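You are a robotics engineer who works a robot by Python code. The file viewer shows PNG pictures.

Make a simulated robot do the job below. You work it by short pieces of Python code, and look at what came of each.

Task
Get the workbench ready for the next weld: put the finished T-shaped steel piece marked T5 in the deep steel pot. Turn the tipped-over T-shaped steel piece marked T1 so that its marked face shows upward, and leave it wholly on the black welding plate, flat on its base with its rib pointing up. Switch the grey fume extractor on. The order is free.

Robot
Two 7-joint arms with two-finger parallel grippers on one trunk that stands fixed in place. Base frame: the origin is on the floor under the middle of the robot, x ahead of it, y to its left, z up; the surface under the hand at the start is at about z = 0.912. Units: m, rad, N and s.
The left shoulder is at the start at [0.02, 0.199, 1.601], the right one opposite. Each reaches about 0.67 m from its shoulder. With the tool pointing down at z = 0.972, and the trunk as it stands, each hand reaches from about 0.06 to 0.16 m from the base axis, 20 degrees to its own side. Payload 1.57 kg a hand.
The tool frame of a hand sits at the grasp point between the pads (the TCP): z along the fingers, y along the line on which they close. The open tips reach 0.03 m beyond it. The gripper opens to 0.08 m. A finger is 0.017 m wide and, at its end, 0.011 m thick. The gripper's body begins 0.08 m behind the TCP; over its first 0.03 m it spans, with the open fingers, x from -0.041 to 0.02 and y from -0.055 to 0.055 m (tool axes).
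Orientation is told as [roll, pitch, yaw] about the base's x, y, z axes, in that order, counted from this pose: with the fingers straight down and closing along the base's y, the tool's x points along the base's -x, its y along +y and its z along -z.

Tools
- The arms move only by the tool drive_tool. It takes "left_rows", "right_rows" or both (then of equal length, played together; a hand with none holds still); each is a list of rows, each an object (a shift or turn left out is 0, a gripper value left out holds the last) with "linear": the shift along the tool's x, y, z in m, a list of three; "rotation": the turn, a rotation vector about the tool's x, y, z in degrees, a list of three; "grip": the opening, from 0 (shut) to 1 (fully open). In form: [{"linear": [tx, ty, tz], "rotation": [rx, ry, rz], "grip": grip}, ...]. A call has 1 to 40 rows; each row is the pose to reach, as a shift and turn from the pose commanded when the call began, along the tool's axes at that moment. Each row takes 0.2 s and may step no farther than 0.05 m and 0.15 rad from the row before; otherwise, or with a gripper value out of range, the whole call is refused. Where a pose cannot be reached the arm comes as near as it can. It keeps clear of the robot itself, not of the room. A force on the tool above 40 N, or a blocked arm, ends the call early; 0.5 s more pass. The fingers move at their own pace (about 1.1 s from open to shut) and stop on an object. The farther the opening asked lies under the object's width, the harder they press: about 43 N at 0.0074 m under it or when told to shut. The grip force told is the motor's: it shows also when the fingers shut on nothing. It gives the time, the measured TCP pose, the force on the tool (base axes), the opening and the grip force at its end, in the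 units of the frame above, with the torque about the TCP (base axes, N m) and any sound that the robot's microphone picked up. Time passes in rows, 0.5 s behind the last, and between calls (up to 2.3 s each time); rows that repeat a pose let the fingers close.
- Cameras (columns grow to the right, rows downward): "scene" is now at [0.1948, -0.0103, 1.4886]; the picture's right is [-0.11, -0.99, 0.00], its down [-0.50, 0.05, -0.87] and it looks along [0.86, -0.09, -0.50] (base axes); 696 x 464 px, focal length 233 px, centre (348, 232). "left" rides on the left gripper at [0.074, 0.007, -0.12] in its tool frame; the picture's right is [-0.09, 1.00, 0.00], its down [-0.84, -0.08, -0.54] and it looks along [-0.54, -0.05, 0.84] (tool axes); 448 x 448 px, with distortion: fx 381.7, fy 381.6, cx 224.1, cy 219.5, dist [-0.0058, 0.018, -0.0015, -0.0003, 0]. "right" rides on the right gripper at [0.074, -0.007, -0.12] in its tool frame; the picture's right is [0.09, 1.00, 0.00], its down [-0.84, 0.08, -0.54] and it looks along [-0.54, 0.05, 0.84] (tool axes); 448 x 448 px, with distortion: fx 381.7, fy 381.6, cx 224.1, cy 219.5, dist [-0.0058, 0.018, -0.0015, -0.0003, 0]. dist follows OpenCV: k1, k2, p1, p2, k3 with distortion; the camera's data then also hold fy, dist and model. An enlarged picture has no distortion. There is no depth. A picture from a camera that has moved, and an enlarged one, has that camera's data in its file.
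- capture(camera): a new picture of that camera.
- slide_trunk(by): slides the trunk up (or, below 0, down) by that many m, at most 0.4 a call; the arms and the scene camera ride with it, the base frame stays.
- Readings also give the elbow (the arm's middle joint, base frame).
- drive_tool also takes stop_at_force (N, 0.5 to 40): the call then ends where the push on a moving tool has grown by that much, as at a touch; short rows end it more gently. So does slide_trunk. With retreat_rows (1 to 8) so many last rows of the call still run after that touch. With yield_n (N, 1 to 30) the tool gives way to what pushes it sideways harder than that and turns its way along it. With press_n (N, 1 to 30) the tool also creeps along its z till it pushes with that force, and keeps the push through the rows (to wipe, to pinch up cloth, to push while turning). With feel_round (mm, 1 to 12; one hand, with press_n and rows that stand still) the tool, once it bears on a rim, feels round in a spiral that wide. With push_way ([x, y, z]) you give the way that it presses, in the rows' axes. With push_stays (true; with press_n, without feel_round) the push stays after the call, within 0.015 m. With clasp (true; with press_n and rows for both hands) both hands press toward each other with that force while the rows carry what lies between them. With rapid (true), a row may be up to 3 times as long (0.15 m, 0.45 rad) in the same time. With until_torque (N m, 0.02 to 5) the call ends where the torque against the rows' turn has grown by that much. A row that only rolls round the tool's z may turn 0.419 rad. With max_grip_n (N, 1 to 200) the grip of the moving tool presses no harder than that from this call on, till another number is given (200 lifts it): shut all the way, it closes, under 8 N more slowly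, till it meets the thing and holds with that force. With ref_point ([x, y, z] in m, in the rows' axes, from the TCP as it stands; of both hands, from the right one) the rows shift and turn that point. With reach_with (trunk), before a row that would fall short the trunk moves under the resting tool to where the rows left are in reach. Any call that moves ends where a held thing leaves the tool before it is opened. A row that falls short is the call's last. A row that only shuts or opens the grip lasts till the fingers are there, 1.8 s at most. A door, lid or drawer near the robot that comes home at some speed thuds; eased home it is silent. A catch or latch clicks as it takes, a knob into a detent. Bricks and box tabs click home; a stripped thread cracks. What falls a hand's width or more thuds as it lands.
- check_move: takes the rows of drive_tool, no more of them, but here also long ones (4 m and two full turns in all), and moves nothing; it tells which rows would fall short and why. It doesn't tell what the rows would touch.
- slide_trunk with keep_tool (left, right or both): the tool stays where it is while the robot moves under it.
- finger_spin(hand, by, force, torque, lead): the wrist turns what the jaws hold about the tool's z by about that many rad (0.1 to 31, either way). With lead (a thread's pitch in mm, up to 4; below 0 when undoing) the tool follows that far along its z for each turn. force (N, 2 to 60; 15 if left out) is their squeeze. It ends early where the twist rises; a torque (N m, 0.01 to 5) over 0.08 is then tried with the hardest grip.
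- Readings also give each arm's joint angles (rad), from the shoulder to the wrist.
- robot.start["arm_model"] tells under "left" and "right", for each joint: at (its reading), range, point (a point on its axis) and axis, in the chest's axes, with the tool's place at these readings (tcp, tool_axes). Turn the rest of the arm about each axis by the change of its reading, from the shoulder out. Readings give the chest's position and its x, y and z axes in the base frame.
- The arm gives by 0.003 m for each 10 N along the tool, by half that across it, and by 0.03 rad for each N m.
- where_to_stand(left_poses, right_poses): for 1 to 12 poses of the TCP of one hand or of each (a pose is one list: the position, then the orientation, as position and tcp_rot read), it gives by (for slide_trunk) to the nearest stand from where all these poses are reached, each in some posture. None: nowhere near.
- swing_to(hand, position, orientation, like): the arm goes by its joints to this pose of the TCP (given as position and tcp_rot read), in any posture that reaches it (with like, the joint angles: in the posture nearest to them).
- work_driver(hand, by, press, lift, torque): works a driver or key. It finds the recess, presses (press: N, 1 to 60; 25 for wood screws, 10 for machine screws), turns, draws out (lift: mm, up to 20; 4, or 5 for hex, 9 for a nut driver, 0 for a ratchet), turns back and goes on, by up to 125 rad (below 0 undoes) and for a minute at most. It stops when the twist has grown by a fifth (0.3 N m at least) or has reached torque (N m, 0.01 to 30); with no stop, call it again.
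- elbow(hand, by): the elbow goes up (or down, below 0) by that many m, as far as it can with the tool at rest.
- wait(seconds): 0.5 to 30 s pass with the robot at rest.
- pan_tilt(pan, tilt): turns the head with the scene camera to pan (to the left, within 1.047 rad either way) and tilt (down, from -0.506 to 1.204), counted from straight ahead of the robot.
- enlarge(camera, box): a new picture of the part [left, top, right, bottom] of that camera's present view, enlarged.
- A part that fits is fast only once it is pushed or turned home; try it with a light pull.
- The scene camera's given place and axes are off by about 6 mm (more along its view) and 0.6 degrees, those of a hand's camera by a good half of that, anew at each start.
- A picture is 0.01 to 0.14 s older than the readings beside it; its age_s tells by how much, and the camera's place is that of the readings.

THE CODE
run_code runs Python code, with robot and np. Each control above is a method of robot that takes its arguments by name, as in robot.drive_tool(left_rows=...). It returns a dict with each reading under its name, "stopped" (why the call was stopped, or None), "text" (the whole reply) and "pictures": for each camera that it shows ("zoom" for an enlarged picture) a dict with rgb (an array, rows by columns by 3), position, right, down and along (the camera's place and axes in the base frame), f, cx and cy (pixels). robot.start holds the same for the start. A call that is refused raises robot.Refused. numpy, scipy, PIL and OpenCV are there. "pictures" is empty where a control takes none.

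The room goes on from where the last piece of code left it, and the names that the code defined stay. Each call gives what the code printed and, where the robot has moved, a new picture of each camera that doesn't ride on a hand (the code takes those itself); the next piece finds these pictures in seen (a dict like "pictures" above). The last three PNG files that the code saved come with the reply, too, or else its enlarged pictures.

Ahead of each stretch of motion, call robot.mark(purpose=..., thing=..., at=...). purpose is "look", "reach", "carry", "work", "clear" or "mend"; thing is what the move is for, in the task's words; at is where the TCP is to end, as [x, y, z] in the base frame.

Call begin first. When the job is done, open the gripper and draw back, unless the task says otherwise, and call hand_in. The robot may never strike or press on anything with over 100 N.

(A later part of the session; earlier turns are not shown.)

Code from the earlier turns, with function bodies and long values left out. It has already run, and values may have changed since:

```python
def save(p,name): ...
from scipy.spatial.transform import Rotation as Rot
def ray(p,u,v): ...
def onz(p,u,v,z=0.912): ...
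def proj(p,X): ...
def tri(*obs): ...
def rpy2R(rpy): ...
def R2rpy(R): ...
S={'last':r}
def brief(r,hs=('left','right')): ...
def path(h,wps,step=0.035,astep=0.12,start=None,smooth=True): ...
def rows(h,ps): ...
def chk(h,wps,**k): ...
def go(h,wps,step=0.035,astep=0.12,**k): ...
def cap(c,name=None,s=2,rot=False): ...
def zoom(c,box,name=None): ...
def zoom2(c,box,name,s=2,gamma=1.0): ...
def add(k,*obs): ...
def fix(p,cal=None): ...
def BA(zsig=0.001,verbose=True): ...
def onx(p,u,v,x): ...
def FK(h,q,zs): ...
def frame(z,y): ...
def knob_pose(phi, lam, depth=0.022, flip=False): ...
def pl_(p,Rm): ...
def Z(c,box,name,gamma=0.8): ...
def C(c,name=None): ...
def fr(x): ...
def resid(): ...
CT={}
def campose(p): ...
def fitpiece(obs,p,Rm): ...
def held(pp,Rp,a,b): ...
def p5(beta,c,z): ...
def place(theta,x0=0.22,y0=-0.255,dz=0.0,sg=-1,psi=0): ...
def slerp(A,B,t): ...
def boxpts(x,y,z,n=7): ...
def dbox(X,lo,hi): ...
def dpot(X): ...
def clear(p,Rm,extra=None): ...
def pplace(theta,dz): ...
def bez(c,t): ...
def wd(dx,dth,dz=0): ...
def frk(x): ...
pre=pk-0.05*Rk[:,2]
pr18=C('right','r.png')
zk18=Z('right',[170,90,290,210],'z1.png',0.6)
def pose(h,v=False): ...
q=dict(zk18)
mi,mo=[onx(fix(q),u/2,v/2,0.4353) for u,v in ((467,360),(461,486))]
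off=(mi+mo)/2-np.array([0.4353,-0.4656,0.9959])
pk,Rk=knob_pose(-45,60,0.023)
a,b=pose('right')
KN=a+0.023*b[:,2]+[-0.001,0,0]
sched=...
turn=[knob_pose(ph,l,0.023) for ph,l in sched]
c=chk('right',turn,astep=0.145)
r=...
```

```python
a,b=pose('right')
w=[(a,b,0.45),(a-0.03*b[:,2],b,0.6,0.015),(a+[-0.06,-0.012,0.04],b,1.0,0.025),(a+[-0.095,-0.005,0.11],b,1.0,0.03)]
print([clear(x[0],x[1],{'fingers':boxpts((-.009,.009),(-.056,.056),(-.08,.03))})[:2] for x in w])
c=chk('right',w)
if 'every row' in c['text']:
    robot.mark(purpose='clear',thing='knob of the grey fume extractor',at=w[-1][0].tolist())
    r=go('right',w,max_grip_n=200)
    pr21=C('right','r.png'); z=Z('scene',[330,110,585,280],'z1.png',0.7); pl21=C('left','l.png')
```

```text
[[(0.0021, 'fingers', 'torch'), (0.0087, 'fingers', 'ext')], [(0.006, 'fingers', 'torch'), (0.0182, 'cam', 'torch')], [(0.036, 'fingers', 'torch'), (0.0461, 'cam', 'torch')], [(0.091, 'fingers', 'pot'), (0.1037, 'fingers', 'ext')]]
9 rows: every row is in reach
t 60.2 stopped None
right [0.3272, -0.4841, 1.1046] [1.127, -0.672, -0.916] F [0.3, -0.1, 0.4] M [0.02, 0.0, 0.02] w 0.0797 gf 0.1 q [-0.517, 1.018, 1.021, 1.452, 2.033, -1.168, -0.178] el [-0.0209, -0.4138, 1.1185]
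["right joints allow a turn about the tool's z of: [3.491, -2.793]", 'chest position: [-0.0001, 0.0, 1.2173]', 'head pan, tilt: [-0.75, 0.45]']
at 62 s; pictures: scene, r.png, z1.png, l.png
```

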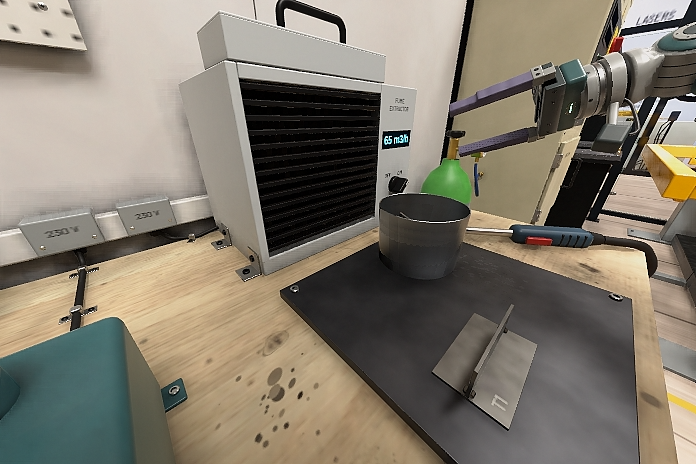

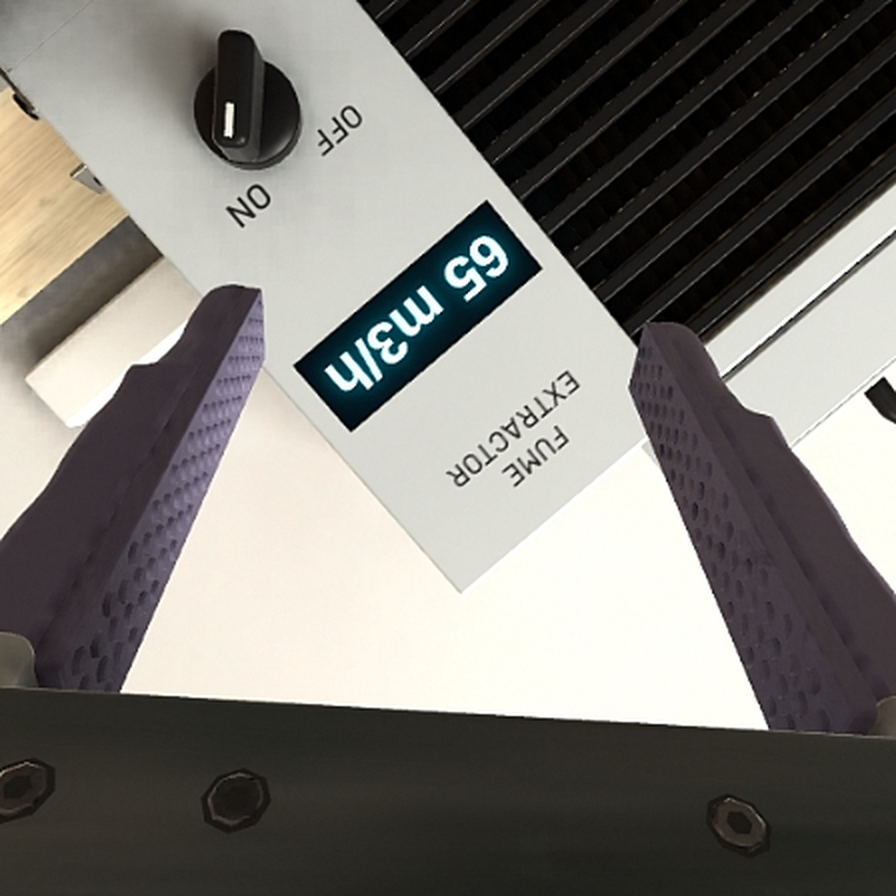

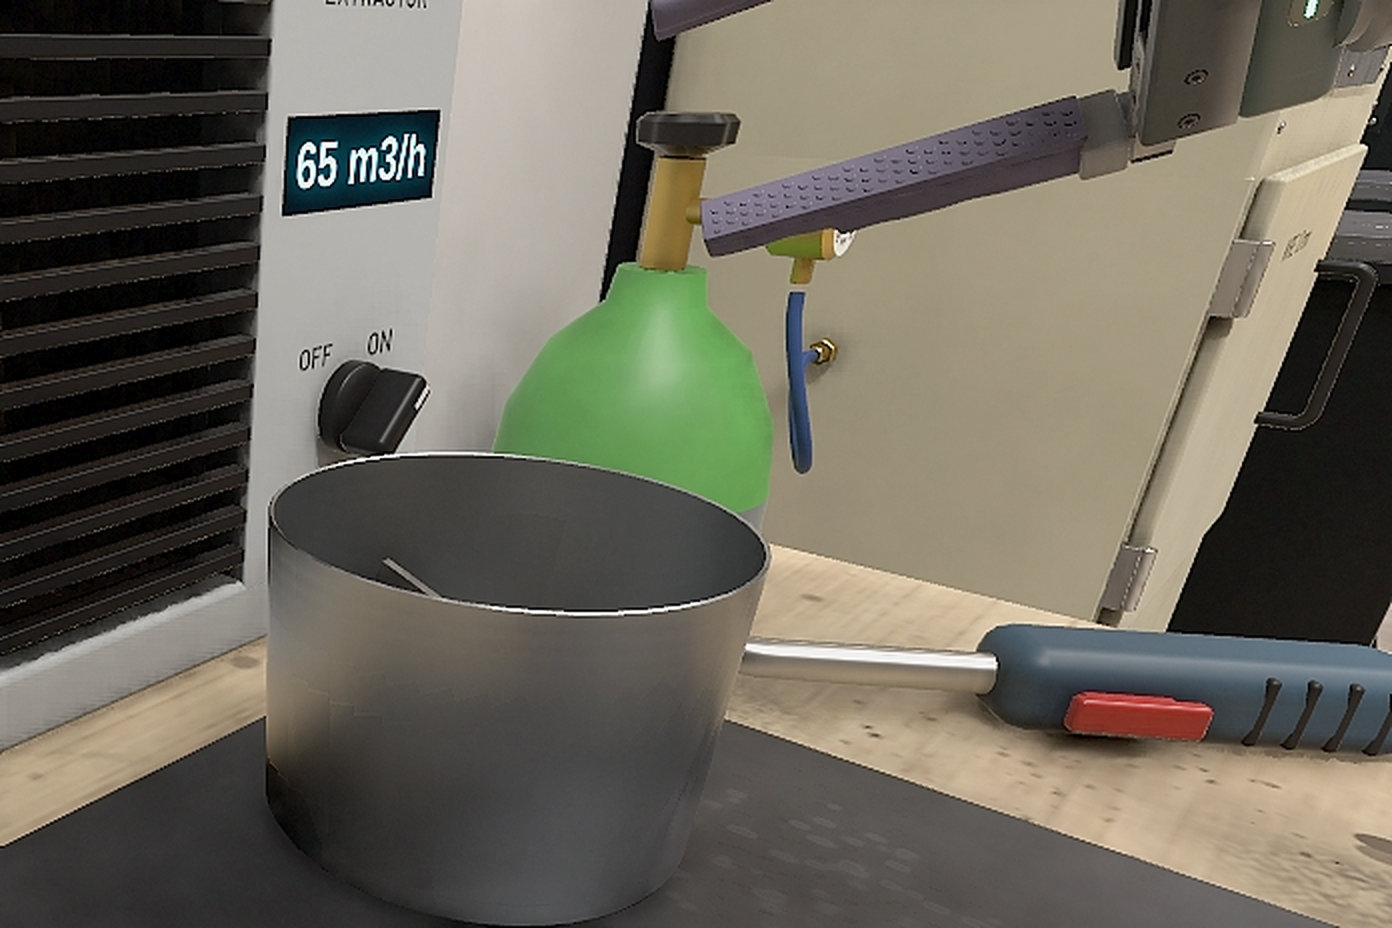

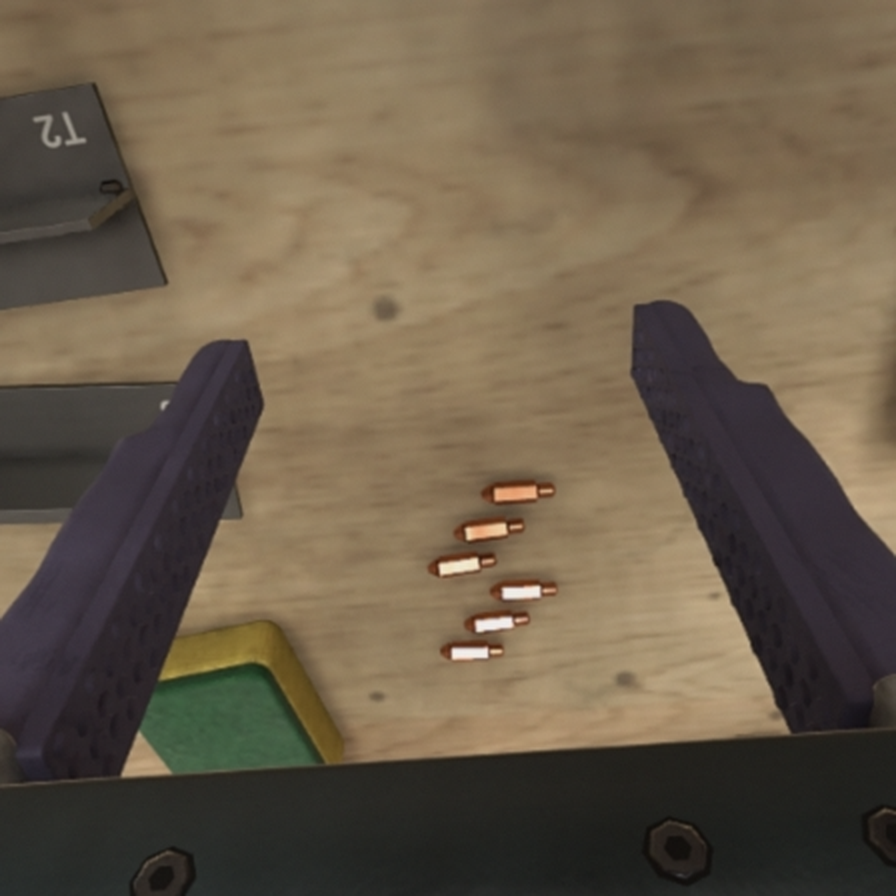

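Request:
hand_in()

```text
Handed in.
```

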